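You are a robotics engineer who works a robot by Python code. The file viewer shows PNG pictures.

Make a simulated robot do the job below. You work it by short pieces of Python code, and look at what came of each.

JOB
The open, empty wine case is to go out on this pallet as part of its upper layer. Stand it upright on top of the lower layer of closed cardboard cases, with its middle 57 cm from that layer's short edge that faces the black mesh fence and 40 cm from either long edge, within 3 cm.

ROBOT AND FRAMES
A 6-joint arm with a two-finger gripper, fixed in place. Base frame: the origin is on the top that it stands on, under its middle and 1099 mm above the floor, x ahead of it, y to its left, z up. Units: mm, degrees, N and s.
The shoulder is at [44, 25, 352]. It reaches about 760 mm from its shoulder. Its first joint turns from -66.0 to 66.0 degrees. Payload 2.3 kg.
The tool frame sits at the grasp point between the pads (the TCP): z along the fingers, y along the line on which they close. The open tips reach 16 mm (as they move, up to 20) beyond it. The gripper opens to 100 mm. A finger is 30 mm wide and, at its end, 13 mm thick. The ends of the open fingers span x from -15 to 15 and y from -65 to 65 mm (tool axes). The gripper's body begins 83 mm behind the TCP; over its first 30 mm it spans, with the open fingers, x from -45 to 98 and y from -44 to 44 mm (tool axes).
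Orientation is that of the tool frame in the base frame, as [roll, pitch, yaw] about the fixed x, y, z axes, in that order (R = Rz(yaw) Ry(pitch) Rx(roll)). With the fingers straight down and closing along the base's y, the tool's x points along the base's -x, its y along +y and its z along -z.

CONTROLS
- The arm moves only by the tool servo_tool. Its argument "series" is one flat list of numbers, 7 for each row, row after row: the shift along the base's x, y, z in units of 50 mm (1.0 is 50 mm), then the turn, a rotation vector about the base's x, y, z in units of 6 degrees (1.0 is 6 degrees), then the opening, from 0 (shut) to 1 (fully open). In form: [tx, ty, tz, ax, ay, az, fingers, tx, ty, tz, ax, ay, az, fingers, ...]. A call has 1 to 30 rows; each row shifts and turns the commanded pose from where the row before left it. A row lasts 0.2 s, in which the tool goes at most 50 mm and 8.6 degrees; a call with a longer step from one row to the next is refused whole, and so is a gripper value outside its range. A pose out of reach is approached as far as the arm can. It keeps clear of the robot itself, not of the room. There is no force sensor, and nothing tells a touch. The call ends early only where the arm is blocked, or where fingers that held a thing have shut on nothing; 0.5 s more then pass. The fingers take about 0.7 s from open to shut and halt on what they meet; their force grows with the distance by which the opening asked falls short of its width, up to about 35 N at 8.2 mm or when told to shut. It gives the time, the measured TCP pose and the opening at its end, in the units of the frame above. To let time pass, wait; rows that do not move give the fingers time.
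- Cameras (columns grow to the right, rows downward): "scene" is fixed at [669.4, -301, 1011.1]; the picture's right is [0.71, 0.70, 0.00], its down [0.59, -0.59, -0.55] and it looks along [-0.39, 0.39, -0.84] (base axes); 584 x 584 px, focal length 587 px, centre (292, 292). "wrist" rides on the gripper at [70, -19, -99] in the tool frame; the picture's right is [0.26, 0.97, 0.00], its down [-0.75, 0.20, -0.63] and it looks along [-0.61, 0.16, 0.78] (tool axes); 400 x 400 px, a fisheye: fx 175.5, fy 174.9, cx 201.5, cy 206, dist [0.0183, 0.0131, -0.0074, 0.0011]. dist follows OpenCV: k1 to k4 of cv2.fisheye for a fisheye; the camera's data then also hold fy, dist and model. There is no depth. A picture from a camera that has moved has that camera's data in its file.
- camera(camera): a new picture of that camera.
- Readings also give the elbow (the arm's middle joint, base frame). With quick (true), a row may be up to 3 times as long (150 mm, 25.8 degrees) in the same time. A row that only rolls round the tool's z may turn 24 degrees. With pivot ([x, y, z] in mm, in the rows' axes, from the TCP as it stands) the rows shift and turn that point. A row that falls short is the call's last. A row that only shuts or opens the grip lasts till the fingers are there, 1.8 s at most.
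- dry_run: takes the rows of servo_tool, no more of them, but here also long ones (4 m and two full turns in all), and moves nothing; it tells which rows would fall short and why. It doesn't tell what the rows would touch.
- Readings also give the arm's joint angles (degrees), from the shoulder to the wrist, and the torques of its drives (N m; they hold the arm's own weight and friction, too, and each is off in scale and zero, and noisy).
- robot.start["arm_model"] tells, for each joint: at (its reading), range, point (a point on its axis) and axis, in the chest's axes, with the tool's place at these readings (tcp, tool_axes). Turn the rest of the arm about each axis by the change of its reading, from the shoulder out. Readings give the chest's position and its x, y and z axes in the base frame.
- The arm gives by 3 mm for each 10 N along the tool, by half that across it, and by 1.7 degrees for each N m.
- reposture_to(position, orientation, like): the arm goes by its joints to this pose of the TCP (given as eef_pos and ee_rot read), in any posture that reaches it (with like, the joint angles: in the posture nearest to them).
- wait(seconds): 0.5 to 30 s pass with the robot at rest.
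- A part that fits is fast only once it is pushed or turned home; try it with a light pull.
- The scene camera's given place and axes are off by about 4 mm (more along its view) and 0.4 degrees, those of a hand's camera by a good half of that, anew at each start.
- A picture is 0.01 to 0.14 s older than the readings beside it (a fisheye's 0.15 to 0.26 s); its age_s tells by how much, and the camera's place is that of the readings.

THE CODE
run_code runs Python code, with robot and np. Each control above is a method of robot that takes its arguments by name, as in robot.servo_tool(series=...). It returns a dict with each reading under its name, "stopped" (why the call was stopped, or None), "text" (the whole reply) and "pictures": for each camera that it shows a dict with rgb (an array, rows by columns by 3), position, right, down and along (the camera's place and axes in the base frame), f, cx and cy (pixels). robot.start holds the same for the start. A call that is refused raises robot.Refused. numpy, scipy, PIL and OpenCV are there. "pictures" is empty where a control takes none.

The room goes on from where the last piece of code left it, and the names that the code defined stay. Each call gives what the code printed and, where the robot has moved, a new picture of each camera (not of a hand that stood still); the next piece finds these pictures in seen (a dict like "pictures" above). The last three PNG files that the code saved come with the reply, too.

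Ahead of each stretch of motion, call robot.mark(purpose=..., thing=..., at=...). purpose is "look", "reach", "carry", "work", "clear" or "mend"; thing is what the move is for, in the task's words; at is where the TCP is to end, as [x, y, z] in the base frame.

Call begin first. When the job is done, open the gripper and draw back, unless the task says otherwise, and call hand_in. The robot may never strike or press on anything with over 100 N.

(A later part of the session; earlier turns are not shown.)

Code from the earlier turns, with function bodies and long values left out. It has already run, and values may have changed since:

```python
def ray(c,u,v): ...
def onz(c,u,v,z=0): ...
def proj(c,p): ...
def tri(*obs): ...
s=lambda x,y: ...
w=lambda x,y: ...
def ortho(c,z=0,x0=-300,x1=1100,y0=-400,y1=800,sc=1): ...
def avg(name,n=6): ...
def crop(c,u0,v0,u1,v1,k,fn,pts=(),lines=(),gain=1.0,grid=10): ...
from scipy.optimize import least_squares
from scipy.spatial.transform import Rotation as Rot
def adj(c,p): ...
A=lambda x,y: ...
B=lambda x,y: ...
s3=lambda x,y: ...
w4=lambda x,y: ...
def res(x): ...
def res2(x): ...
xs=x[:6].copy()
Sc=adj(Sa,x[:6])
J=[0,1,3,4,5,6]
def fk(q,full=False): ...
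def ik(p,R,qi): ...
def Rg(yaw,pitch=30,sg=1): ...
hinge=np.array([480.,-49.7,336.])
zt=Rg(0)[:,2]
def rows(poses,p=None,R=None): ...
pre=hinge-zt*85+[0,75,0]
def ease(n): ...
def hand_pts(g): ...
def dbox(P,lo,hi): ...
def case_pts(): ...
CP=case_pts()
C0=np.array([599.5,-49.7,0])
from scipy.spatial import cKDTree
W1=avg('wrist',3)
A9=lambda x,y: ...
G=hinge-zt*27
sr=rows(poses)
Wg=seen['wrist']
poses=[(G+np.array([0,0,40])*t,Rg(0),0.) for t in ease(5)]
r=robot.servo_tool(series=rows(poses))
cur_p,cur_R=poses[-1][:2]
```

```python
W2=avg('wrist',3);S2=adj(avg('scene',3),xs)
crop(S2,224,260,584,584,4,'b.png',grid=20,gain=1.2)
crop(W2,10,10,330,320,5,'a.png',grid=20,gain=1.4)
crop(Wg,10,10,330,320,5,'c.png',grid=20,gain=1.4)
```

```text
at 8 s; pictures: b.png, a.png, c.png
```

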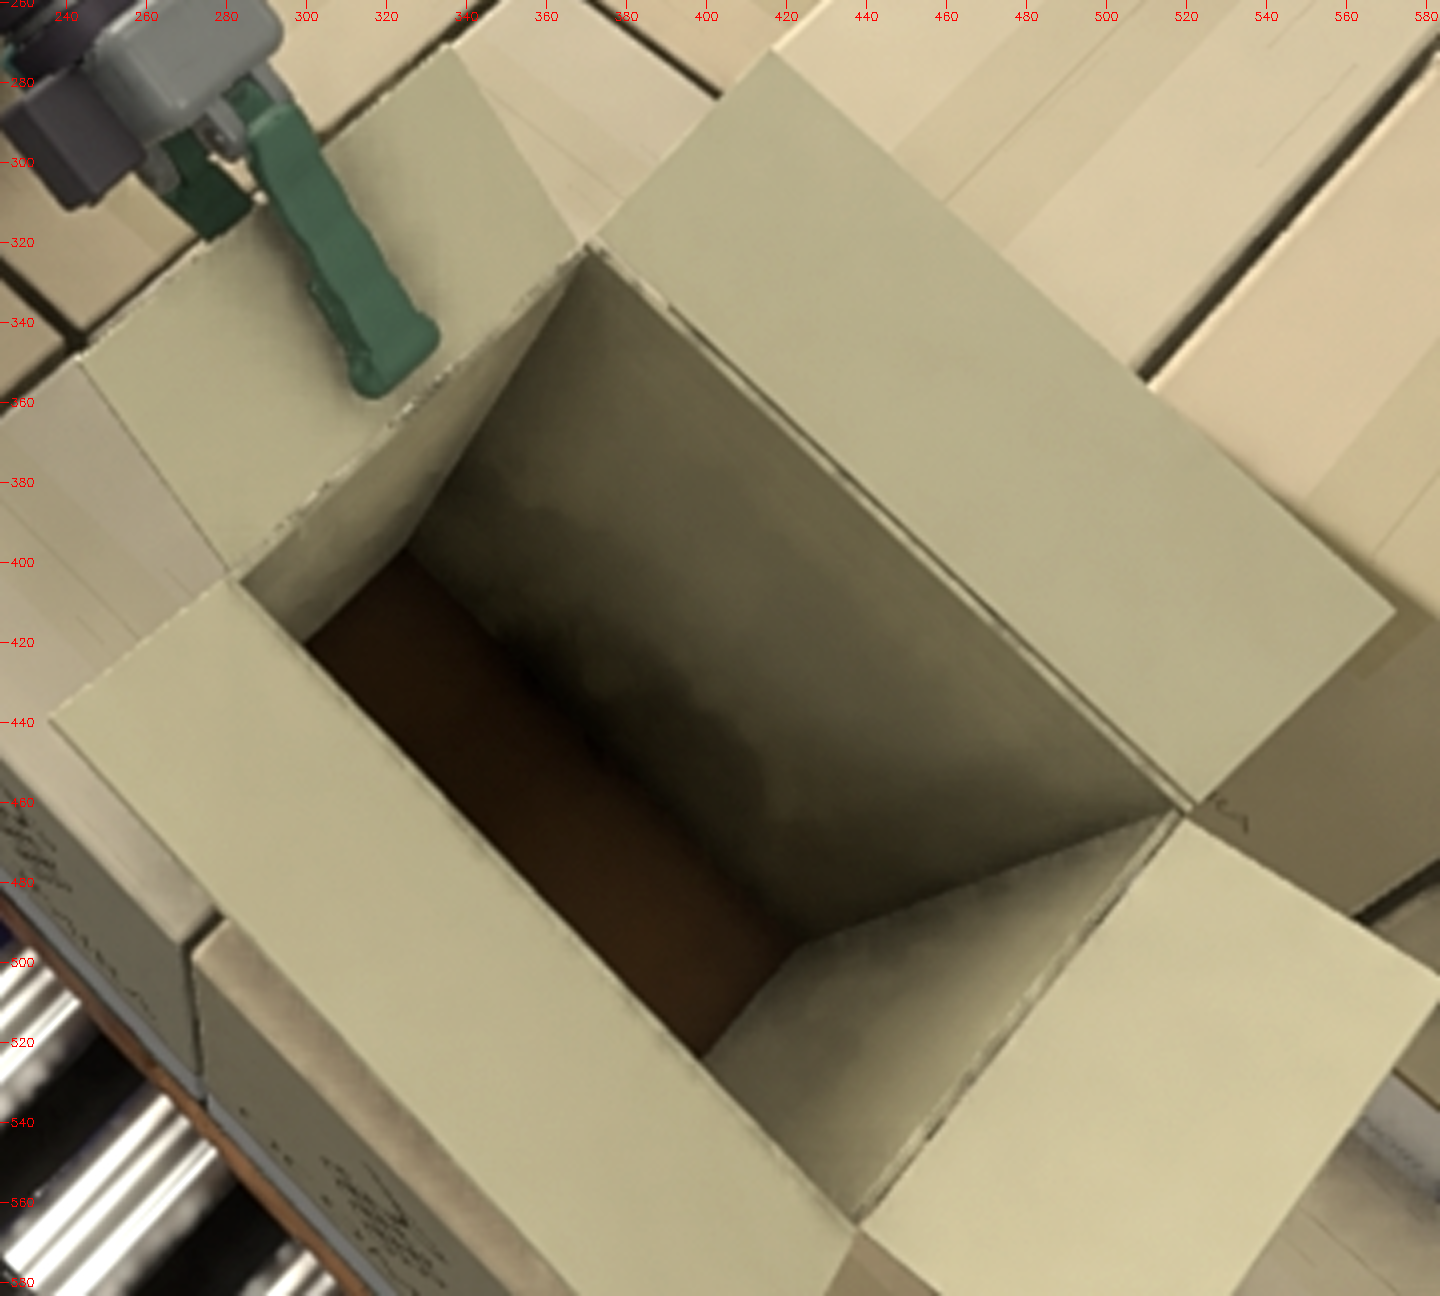

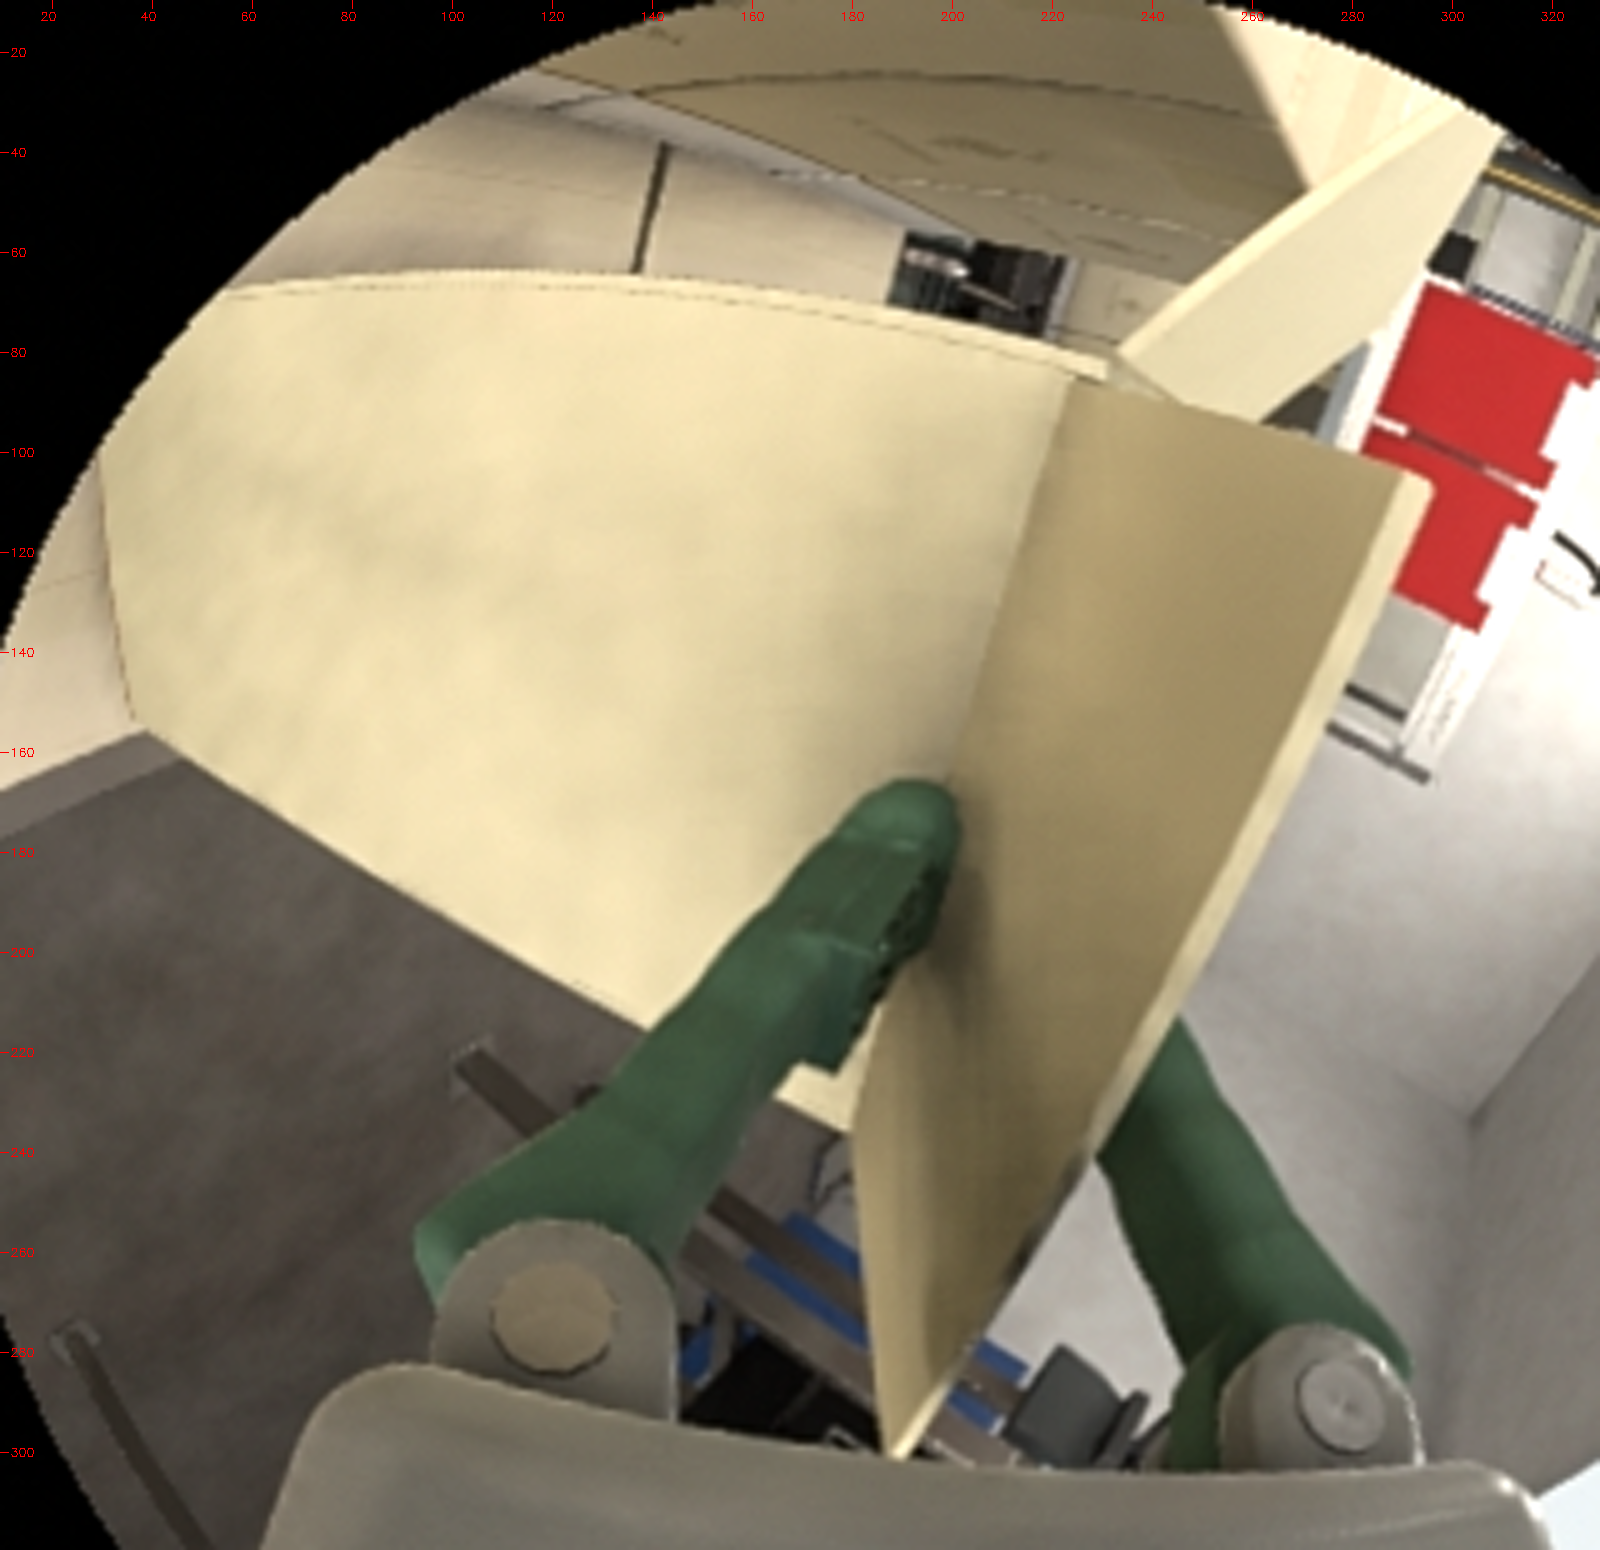

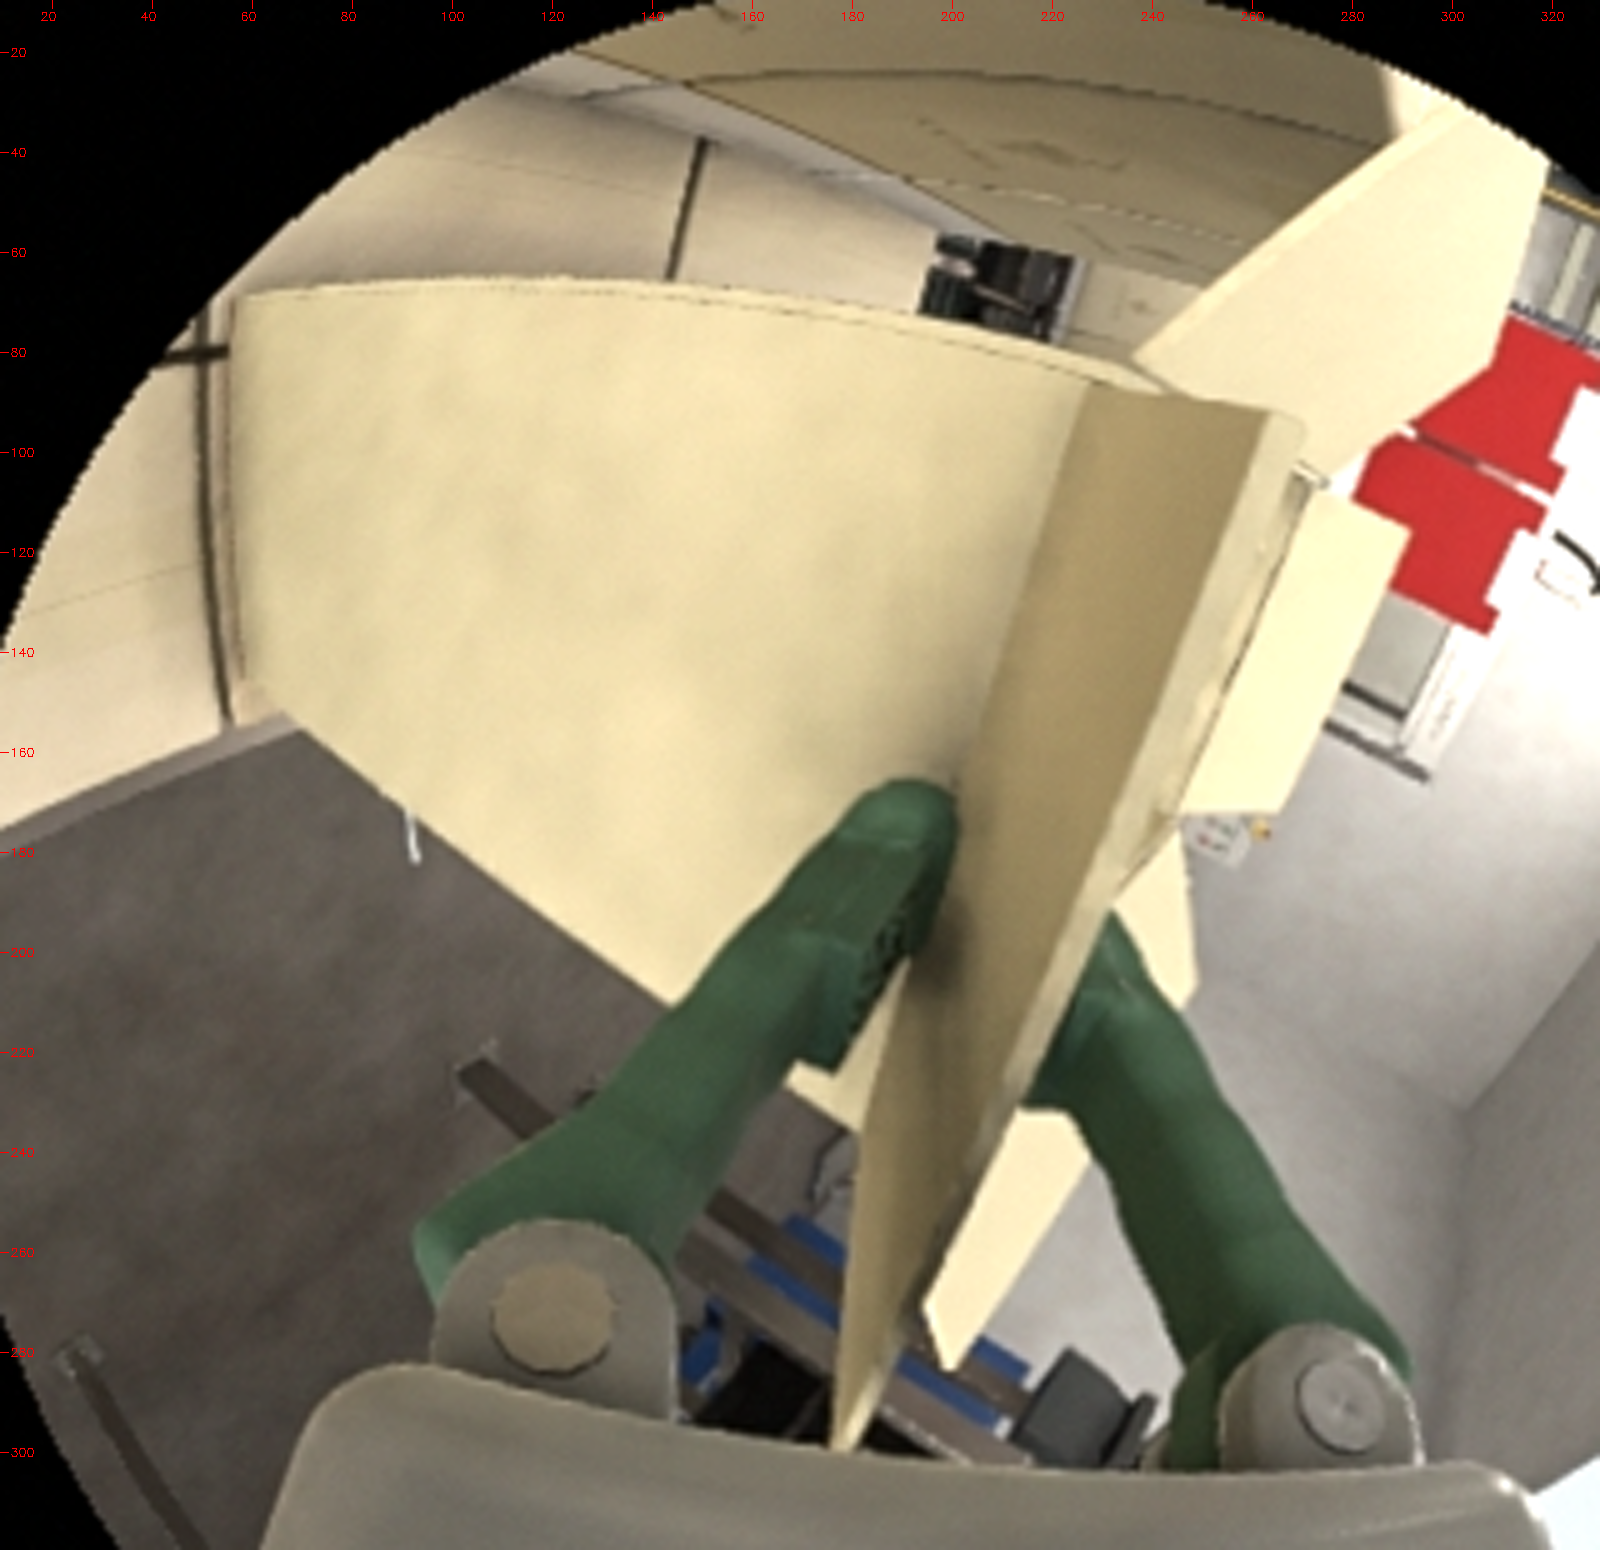

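```python
KP=dict(r_mp=[481.5,27.2,337],r_mm=[482.3,-126.2,337],r_pp=[717,26.4,337],r_pm=[717.8,-127,336],f1p=[414.5,25.9,375],f1m=[413.5,-125.3,375],f2m=[481.4,98,377.9])
KP['f2p']=onz(Sc,*B(1402,563),377.9);KP['f3m']=onz(Sc,*B(47,712),377.9);KP['fl']=onz(Sc,*B(500,632),3)
KP={k:np.array(v,float)-C0 for k,v in KP.items()};print(KP)
def fitcase(obs,x0):
    def f(x):
        R=Rot.from_euler('xyz',x[3:],degrees=True).as_matrix()
        return np.concatenate([proj(c,R@KP[k]+x[:3])-uv for c,k,uv in obs])
    o=least_squares(f,x0);print('pose',o.x,'res',np.abs(o.fun).max().round(1));return o.x
B2=lambda x,y:(224+x/4-.5,260+y/4-.5)
xc=fitcase([(S2,k,B2(*v)) for k,v in dict(r_mp=(589,243),r_mm=(235,578),r_pp=(1187,808),r_pm=(858,1228),f1p=(450,44),f1m=(76,358),f2m=(773,50),f2p=(1397,610),f3m=(48,720),fl=(405,548)).items()],np.r_[C0,0,0,0])
Rc=Rot.from_euler('xyz',xc[3:],degrees=True).as_matrix()
for sx in(-1,1):
    for sy in(-1,1):print(Rc@[120*sx,79*sy,0]+xc[:3])
Rt=Rot.from_euler('xyz',r['ee_rot'],degrees=True).as_matrix();pt=np.array(r['eef_pos'])
for uv,xx in(((873,955),9),((928,865),10),((955,830),15),((836,1073),-9)):
    o_,d=ray(W2,10+uv[0]/5-.5,10+uv[1]/5-.5);o_=Rt.T@(o_-pt);d=Rt.T@d;print(o_+d*(xx-o_[0])/d[0])
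print('hinge in tool',Rt.T@(Rc@(hinge-C0)+xc[:3]-pt))
```

```text
{'r_mp': array([-118. ,   76.9,  337. ]), 'r_mm': array([-117.2,  -76.5,  337. ]), 'r_pp': array([117.5,  76.1, 337. ]), 'r_pm': array([118.3, -77.3, 336. ]), 'f1p': array([-185. ,   75.6,  375. ]), 'f1m': array([-186. ,  -75.6,  375. ]), 'f2m': array([-118.1,  147.7,  377.9]), 'f2p': array([119.01, 146.58, 377.9 ]), 'f3m': array([-118.78, -148.66,  377.9 ]), 'fl': array([-115.9 ,   75.63,    3.  ])}
pose [537.78 -49.32  20.11  -0.02   9.78  -0.04] res 1.0
[ 419.48 -128.25   40.52]
[419.56  29.75  40.45]
[ 655.99 -128.39   -0.24]
[656.08  29.61  -0.31]
[  9.   -12.72 -18.97]
[10.   -7.12  1.37]
[15.   -4.76  3.31]
[ -9.   -13.73 -20.8 ]
hinge in tool [-0.94 -5.47 25.88]
at 8 s; pictures: none, as the robot has not moved
```

```python
tip0=cur_p+cur_R[:,2]*16
poses=[];q=np.array(r['joint angles'])
for t in ease(6):
    R=Rg(4*t,30-16*t);tip=tip0+np.array([0,-6,14])*t;poses.append((tip-R[:,2]*16,R,0.))
    q,e=ik(poses[-1][0],R,q);print(q.round(0))
sr=rows(poses);d=robot.dry_run(series=sr)['text'];print(d)
if d.startswith('every row'):
    r=robot.servo_tool(series=sr);print(r['text']);cur_p,cur_R=poses[-1][:2]
    S3=adj(avg('scene',3),xs);crop(S3,224,240,584,584,4,'b.png',grid=20,gain=1.2)
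```

```text
[ 11.   2.   0. 134. -31. -19. 114.]
[ 12.   2.   0. 136. -29. -25. 111.]
[ 13.   3.   0. 138. -28. -32. 108.]
[ 15.   4.   0. 140. -27. -39. 106.]
[ 16.   6.   0. 141. -27. -44. 105.]
[ 16.   6.   0. 142. -27. -47. 104.]
rows 6 max step 2.9 3.9
every row is in reach
time: 9.4
eef_pos: [455.4, -56.9, 399.5]
ee_rot: [103.9, 0.1, 93.8]
width: 3.2
joint angles: [15.7, 6.5, 0.0, 142.0, -26.4, -47.0, 103.7]
joint torques: [0.53, -6.3, -0.31, -3.97, 0.46, -1.94, -0.05]
elbow: [105.9, -31.7, 645.0]
joints allow a turn about the tool's z of: [60.0, -270.0]
chest position: [0.6, 0.2, 351.5]
chest axes: [[1.0, 0.0, 0.0], [0.0, 1.0, 0.0], [0.0, 0.0, 1.0]]
at 9 s; pictures: scene, wrist, b.png
```

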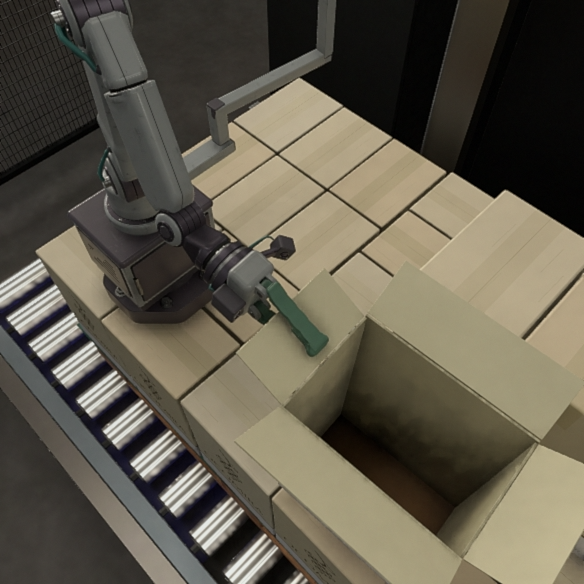

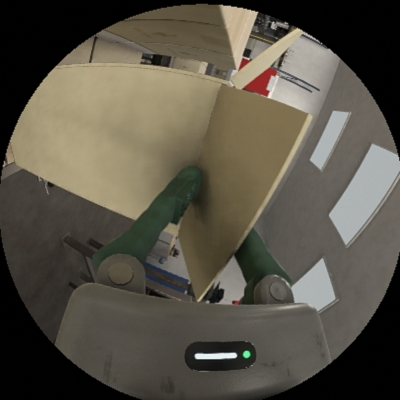

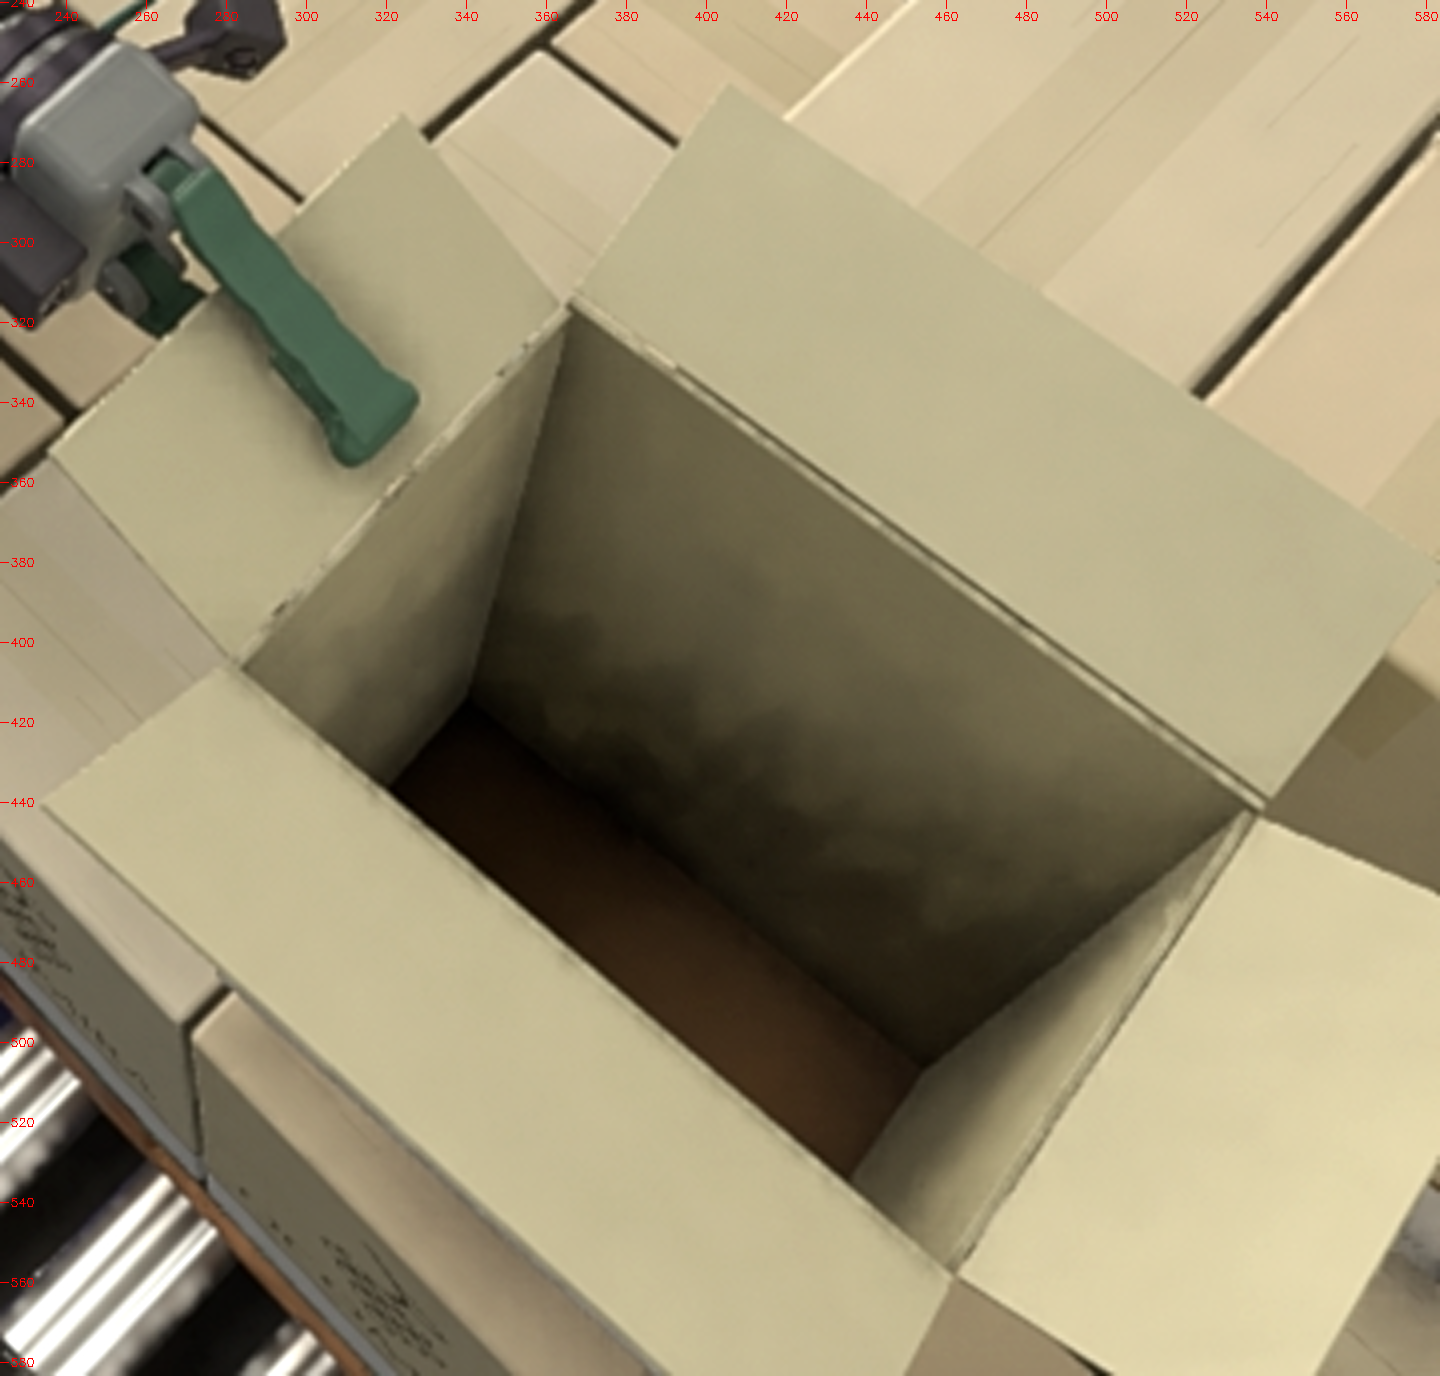

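```python
B3=lambda x,y:(224+x/4-.5,240+y/4-.5)
xc=fitcase([(S3,k,B3(*v)) for k,v in dict(r_mp=(570,300),r_mm=(237,664),r_pp=(1260,808),r_pm=(957,1275),f1p=(402,114),f1m=(46,453),f2m=(729,83),f3m=(39,805),fl=(470,700)).items()],np.r_[C0,0,0,0])
Rc=Rot.from_euler('xyz',xc[3:],degrees=True).as_matrix()
for sx in(-1,1):
    for sy in(-1,1):print(Rc@[120*sx,79*sy,0]+xc[:3])
W3=seen['wrist']
# case in commanded tool frame
Rct=cur_R.T@Rc;pct=cur_R.T@(xc[:3]-cur_p)
print('hinge in tool',Rct@(hinge-C0)+pct)
mid_t=Rct@[0,0,168]+pct
def bez(P,t):
    P=[np.array(p,float) for p in P]
    while len(P)>1:P=[a*(1-t)+b*t for a,b in zip(P,P[1:])]
    return P[0]
m0=cur_R@mid_t+cur_p;print(m0)
def plan(ctrl,n=26,show=True):
    ts=np.linspace(0,1,400);V=np.array([bez(ctrl,t) for t in ts])
    sl=np.r_[0,np.cumsum(np.linalg.norm(np.diff(V,axis=0)*[1,1,1,4,4],axis=1))]
    poses=[];q=np.array(r['joint angles'])
    for e in ease(n):
        v=bez(ctrl,np.interp(e*sl[-1],sl,ts));R=Rg(v[3],v[4]);p=v[:3]-R@mid_t;poses.append((p,R,0.))
        q,er=ik(p,R,q);Q=(CP@Rct.T+pct)@R.T+p
        if show:print(v.round(0),p.round(0),q[J].round(0),'clr',round(dbox(Q,[460,125,0],[950,368,338])),'base',round(np.hypot(Q[:,0],Q[:,1]).min()),'z',round(Q[:,2].min()))
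    return poses
pe=14-xc[4]
poses=plan([[*m0,4,14],[500,-50,m0[2],45,pe],[310,-60,m0[2],90,pe],[318,90,m0[2],90,pe],[318,251,m0[2]-18,90,pe]])
sr=rows(poses);print(robot.dry_run(series=sr)['text'])
```

```text
pose [589.13 -49.62  47.65  -0.29   1.43   3.77] res 0.8
[ 474.62 -136.32   51.04]
[464.23  21.33  50.25]
[ 714.03 -120.57   45.05]
[703.63  37.09  44.26]
hinge in tool [-0.07 -6.84 25.67]
[593.26 -48.5  215.6 ]
[588. -49. 216.   6.  14.] [450. -62. 399.] [ 19.   6. 142. -34. -48. 108.] clr 78 base 397 z 44
[577. -49. 216.  11.  14.] [440. -74. 399.] [ 25.   7. 141. -47. -52. 113.] clr 73 base 381 z 45
[562. -49. 216.  16.  14.] [428. -87. 398.] [ 32.   9. 139. -60. -57. 118.] clr 64 base 364 z 45
[547. -49. 216.  22.  13.] [ 417. -100.  398.] [ 38.  11. 136. -72. -63. 122.] clr 55 base 349 z 45
[532. -49. 216.  27.  13.] [ 406. -112.  398.] [ 43.  14. 132. -81. -68. 125.] clr 48 base 336 z 46
[516. -48. 216.  32.  13.] [ 396. -122.  397.] [ 47.  16. 128. -89. -73. 127.] clr 41 base 326 z 46
[500. -46. 216.  38.  13.] [ 387. -132.  397.] [ 49.  19. 123. -96. -78. 128.] clr 35 base 316 z 46
[483. -44. 216.  43.  13.] [ 379. -140.  397.] [  51.   22.  118. -101.  -82.  130.] clr 29 base 296 z 46
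[467. -41. 215.  48.  13.] [ 371. -146.  397.] [  52.   25.  114. -106.  -87.  131.] clr 24 base 279 z 46
[450. -37. 215.  53.  13.] [ 363. -150.  396.] [  53.   27.  109. -110.  -91.  131.] clr 18 base 263 z 46
[433. -32. 215.  58.  13.] [ 356. -152.  396.] [  53.   30.  105. -114.  -95.  131.] clr 27 base 249 z 46
[416. -25. 215.  63.  13.] [ 349. -151.  396.] [  53.   31.  102. -117.  -99.  131.] clr 33 base 238 z 46
[399. -16. 215.  67.  13.] [ 343. -147.  396.] [  52.   33.  100. -120. -102.  131.] clr 33 base 227 z 46
[384.  -5. 215.  72.  13.] [ 338. -140.  395.] [  51.   33.   99. -122. -104.  130.] clr 27 base 217 z 46
[368.   9. 214.  76.  13.] [ 332. -129.  395.] [  50.   34.   98. -124. -106.  129.] clr 15 base 206 z 46
[355.  27. 214.  80.  13.] [ 328. -114.  394.] [  48.   33.  100. -126. -107.  128.] clr 5 base 196 z 45
[343.  47. 213.  83.  13.] [324. -95. 393.] [  45.   32.  102. -127. -106.  126.] clr 22 base 186 z 44
[334.  70. 212.  85.  13.] [321. -73. 392.] [  43.   31.  105. -127. -105.  125.] clr 36 base 179 z 43
[328.  94. 210.  87.  13.] [319. -49. 391.] [  40.   29.  108. -127. -104.  124.] clr 46 base 174 z 42
[323. 120. 209.  88.  13.] [318. -23. 389.] [  37.   27.  112. -125. -101.  123.] clr 53 base 171 z 40
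[320. 146. 207.  89.  13.] [317.   3. 387.] [  33.   26.  116. -123.  -99.  122.] clr 58 base 172 z 39
[319. 172. 205.  90.  13.] [317.  29. 385.] [  30.   24.  119. -121.  -96.  122.] clr 60 base 177 z 37
[318. 198. 203.  90.  13.] [316.  55. 383.] [  26.   23.  122. -118.  -94.  121.] clr 61 base 187 z 34
[318. 225. 200.  90.  13.] [317.  82. 381.] [  22.   22.  125. -115.  -91.  120.] clr 59 base 199 z 32
[318. 242. 199.  90.  13.] [317.  99. 379.] [  19.   22.  126. -113.  -89.  120.] clr 58 base 209 z 30
[318. 251. 198.  90.  13.] [317. 108. 378.] [  18.   21.  127. -111.  -88.  120.] clr 57 base 214 z 29
rows 26 max step 26.5 5.6
every row is in reach
at 9 s; pictures: scene, wrist
```

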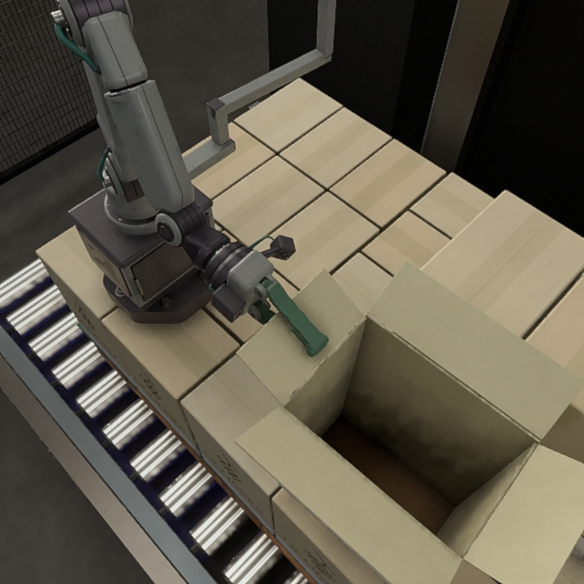

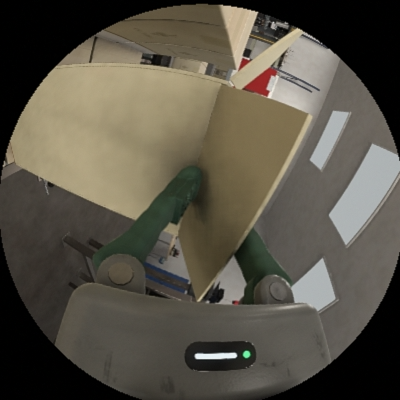

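```python
z=m0[2]
poses=plan([[*m0,4,14],[510,-60,z,32,pe],[400,-75,z,55,pe],[300,-75,z,76,pe],[316,60,z,90,pe],[318,251,z-18,90,pe]])
sr=rows(poses);print(robot.dry_run(series=sr)['text'])
q=np.array(r['joint angles']);dd=[]
for p,R,g in poses:
    q,_=ik(p,R,q);ps=fk(q,True)[2];Q=(CP@Rct.T+pct)@R.T+p;k=cKDTree(Q)
    seg=lambda a,b:np.linspace(a,b,15)
    dd.append((round(k.query(seg(ps[1],ps[2]))[0].min()),round(k.query(seg(ps[3],ps[4]))[0].min())))
print(dd)
```

```text
[587. -49. 216.   6.  14.] [448. -63. 399.] [ 19.   6. 142. -34. -49. 108.] clr 78 base 396 z 44
[573. -51. 216.  10.  14.] [436. -75. 399.] [ 26.   7. 142. -47. -53. 113.] clr 76 base 378 z 45
[556. -54. 216.  16.  13.] [420. -90. 398.] [ 34.   8. 141. -60. -58. 118.] clr 69 base 357 z 45
[538. -56. 216.  21.  13.] [ 406. -104.  398.] [ 40.  10. 138. -72. -64. 121.] clr 64 base 339 z 46
[519. -58. 216.  26.  13.] [ 392. -118.  397.] [ 46.  12. 135. -81. -69. 123.] clr 59 base 324 z 46
[500. -59. 216.  31.  13.] [ 378. -131.  397.] [ 50.  15. 131. -90. -74. 125.] clr 54 base 311 z 46
[481. -60. 216.  36.  13.] [ 365. -142.  397.] [ 53.  18. 127. -97. -79. 126.] clr 51 base 299 z 46
[462. -61. 216.  41.  13.] [ 353. -152.  396.] [  56.   20.  122. -103.  -84.  128.] clr 47 base 277 z 47
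[443. -60. 216.  45.  13.] [ 342. -160.  396.] [  58.   23.  117. -108.  -88.  128.] clr 43 base 257 z 47
[424. -57. 215.  50.  13.] [ 332. -166.  396.] [  59.   26.  113. -113.  -93.  129.] clr 44 base 239 z 47
[405. -53. 215.  55.  13.] [ 322. -169.  396.] [  59.   28.  109. -116.  -97.  129.] clr 57 base 225 z 47
[387. -46. 215.  60.  13.] [ 314. -169.  396.] [  59.   29.  106. -120. -100.  128.] clr 65 base 212 z 47
[370. -36. 215.  65.  13.] [ 308. -165.  395.] [  58.   31.  104. -123. -103.  128.] clr 64 base 201 z 46
[355. -23. 215.  69.  13.] [ 303. -156.  395.] [  57.   31.  103. -125. -105.  127.] clr 55 base 192 z 46
[343.  -5. 214.  73.  13.] [ 301. -142.  394.] [  55.   31.  103. -127. -106.  126.] clr 39 base 181 z 46
[333.  15. 213.  77.  13.] [ 300. -124.  393.] [  52.   31.  104. -128. -106.  125.] clr 25 base 173 z 45
[326.  38. 212.  80.  13.] [ 301. -102.  392.] [  49.   30.  107. -129. -106.  124.] clr 35 base 166 z 44
[322.  63. 211.  83.  13.] [303. -79. 391.] [  46.   29.  109. -128. -104.  123.] clr 44 base 163 z 43
[319.  89. 210.  85.  13.] [305. -53. 390.] [  42.   27.  112. -127. -103.  122.] clr 51 base 161 z 41
[317. 116. 208.  87.  13.] [308. -27. 388.] [  38.   26.  115. -126. -101.  122.] clr 56 base 162 z 40
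[317. 142. 206.  88.  13.] [310.  -1. 387.] [  35.   25.  118. -124.  -98.  121.] clr 59 base 166 z 38
[317. 169. 204.  89.  13.] [313.  26. 385.] [  31.   24.  120. -121.  -96.  121.] clr 61 base 174 z 36
[317. 197. 202.  90.  13.] [315.  54. 383.] [  26.   23.  123. -118.  -93.  121.] clr 61 base 185 z 34
[318. 224. 200.  90.  13.] [316.  81. 380.] [  22.   22.  125. -115.  -91.  120.] clr 59 base 198 z 32
[318. 242. 198.  90.  13.] [316.  99. 379.] [  19.   22.  126. -113.  -89.  120.] clr 58 base 209 z 30
[318. 251. 198.  90.  13.] [317. 108. 378.] [  18.   21.  127. -111.  -88.  120.] clr 57 base 214 z 29
rows 26 max step 27.3 5.2
every row is in reach
[(330, 164), (314, 164), (295, 164), (276, 164), (259, 164), (243, 164), (228, 164), (214, 164), (201, 163), (183, 161), (162, 159), (142, 155), (125, 151), (112, 149), (102, 147), (96, 147), (93, 149), (95, 151), (100, 153), (108, 155), (119, 157), (132, 159), (147, 161), (163, 162), (172, 163), (175, 163)]
at 9 s; pictures: scene, wrist
```

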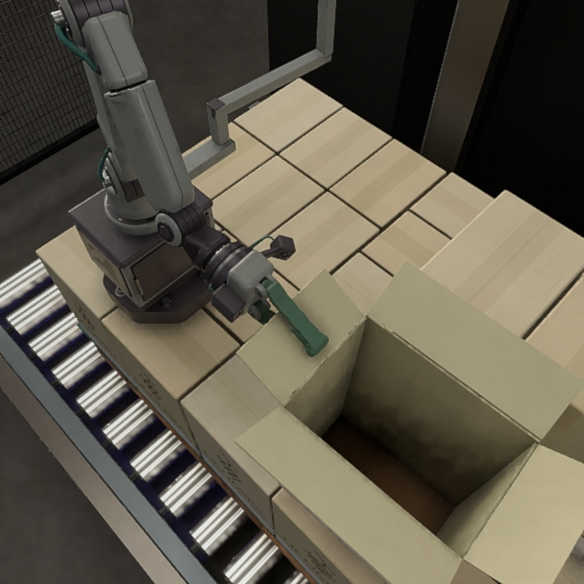

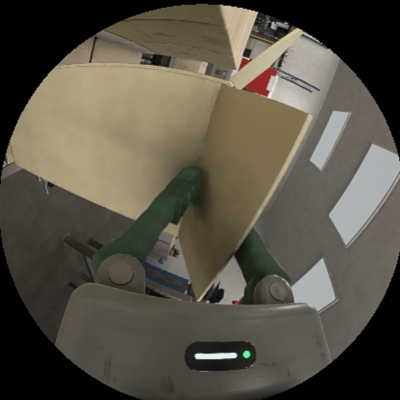

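```python
poses=plan([[*m0,4,14],[510,-60,z,32,pe],[400,-72,z,52,pe],[305,-78,z,81,pe],[318,55,z,92,pe],[318,251,z-22,90,pe]],n=28,show=False)
q=np.array(r['joint angles']);T=[]
for p,R,g in poses:
    q,_=ik(p,R,q);ps=fk(q,True)[2];Q=(CP@Rct.T+pct)@R.T+p
    T.append([dbox(Q,[460,125,0],[950,368,338]),cKDTree(Q).query(np.linspace(ps[1],ps[2],15))[0].min(),q[0],-q[5],q[3]])
T=np.array(T);print(T.min(0),T.max(0))
sr=rows(poses);d=robot.dry_run(series=sr)['text'];print(d)
if d.startswith('every row') and T[:,0].min()>24 and T[:,1].min()>92 and T[:,2].max()<61 and T[:,3].max()<111:
    robot.mark(purpose="carry",thing="open, empty wine case",at=[317.,108.,348.])
    r=robot.servo_tool(series=sr);print(r['text']);cur_p,cur_R=poses[-1][:2]
    S4=adj(avg('scene',3),xs);crop(S4,240,60,560,380,5,'b.png',grid=20,gain=1.2)
```

```text
[25.33 92.94 17.57 48.42 99.93] [ 78.6  330.86  58.88 107.85 142.38]
rows 28 max step 25.4 4.8
every row is in reach
time: 15.2
eef_pos: [316.7, 81.1, 376.9]
ee_rot: [102.0, 0.5, -179.8]
width: 0.0
joint angles: [22.0, 23.3, 0.0, 124.6, -114.9, -91.1, 119.0]
joint torques: [0.12, -5.65, -0.65, -1.99, 0.43, -1.03, 0.06]
elbow: [181.4, -71.5, 615.0]
joints allow a turn about the tool's z of: [50.0, -290.0]
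chest position: [0.6, 0.2, 351.5]
chest axes: [[1.0, 0.0, 0.0], [0.0, 1.0, 0.0], [0.0, 0.0, 1.0]]
stopped in row 27: the held thing left the tool; the commanded pose is now the measured one
at 15 s; pictures: scene, wrist, b.png
```

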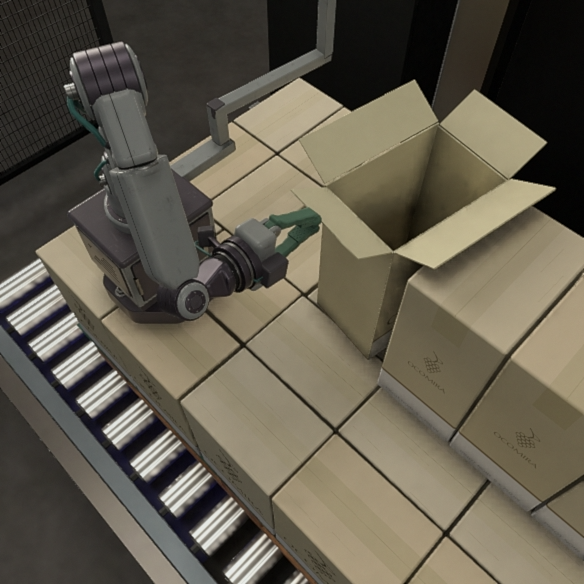

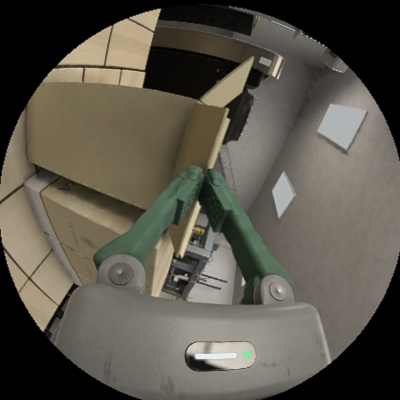

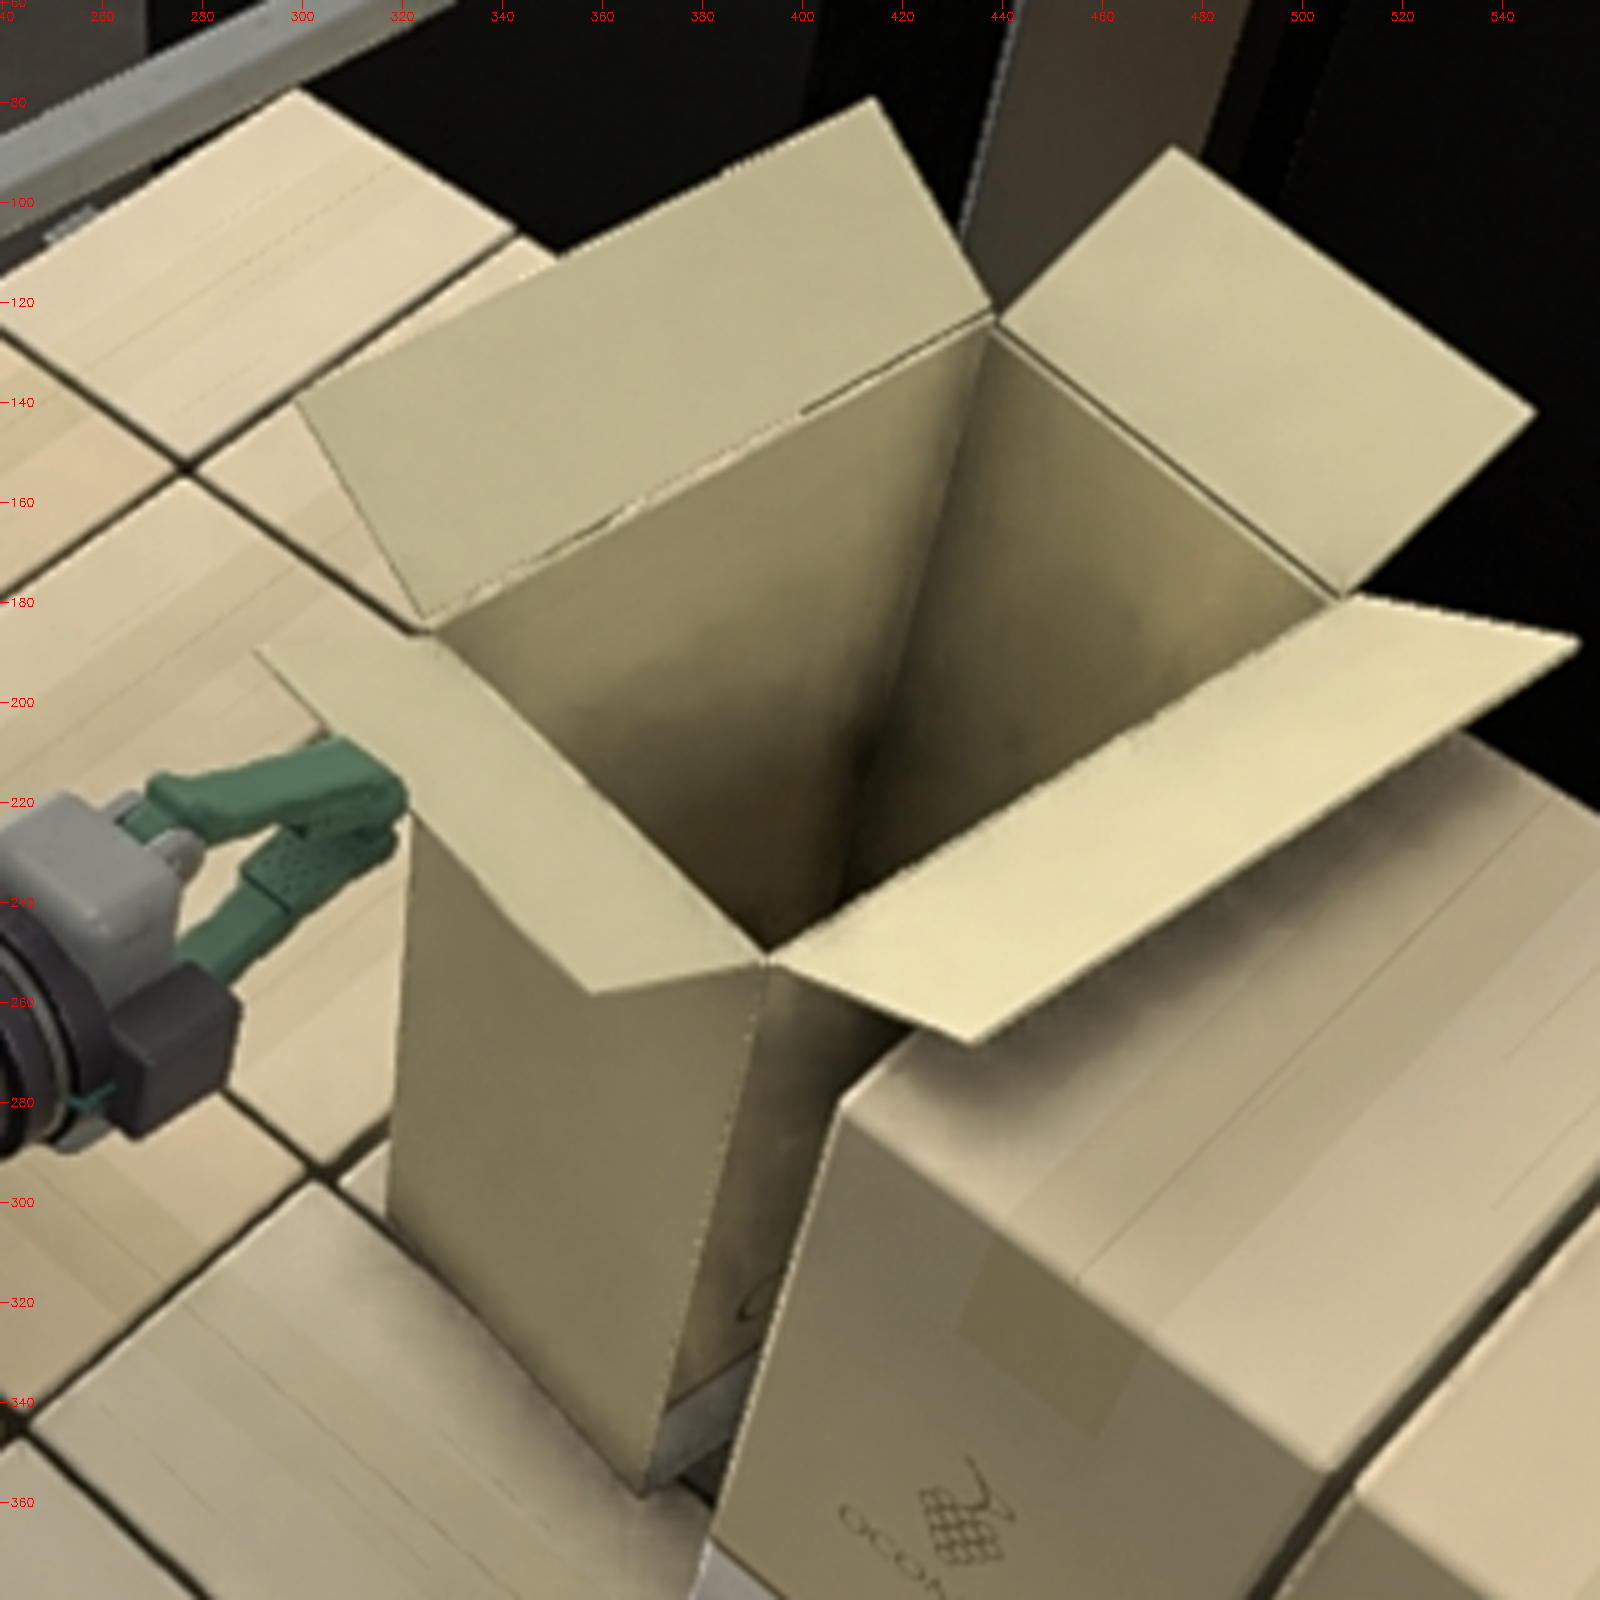

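```python
S5=adj(avg('scene',3),xs);W5=avg('wrist',3)
print('change',np.abs(S5['rgb'].astype(int)-S4['rgb']).max(2).__gt__(40).sum())
B5=lambda x,y:(240+x/5-.5,60+y/5-.5)
xc=fitcase([(S4,k,B5(*v)) for k,v in dict(r_mp=(428,630),r_mm=(767,958),r_pp=(995,320),r_pm=(1343,598),f1p=(254,648),f1m=(592,994),f2m=(297,397),f2p=(874,96),f3m=(972,1044)).items()],np.r_[330,270,0,0,0,85])
Rc=Rot.from_euler('xyz',xc[3:],degrees=True).as_matrix()
for sx in(-1,1):
    for sy in(-1,1):print(Rc@[120*sx,79*sy,0]+xc[:3])
print(onz(S4,*B5(643,1497)),onz(S4,*B5(388,1225)))
print('closed',onz(S4,*B5(842,1102),335))
crop(S5,240,60,560,380,5,'b.png',grid=20,gain=1.2,pts=[Rc@v+xc[:3] for v in KP.values()])
crop(W5,10,10,330,320,5,'a.png',grid=20,gain=1.4,pts=[Rc@v+xc[:3] for v in KP.values()])
```

```text
change 0
pose [357.61 283.09   0.5    0.46  -0.04  81.06] res 0.7
[417.   152.27  -0.22]
[260.92 176.82   1.05]
[454.29 389.36  -0.05]
[298.22 413.91   1.22]
[419.68 153.3    0.  ] [268.01 173.13   0.  ]
closed [462.85 131.89 335.  ]
at 15 s; pictures: b.png, a.png
```

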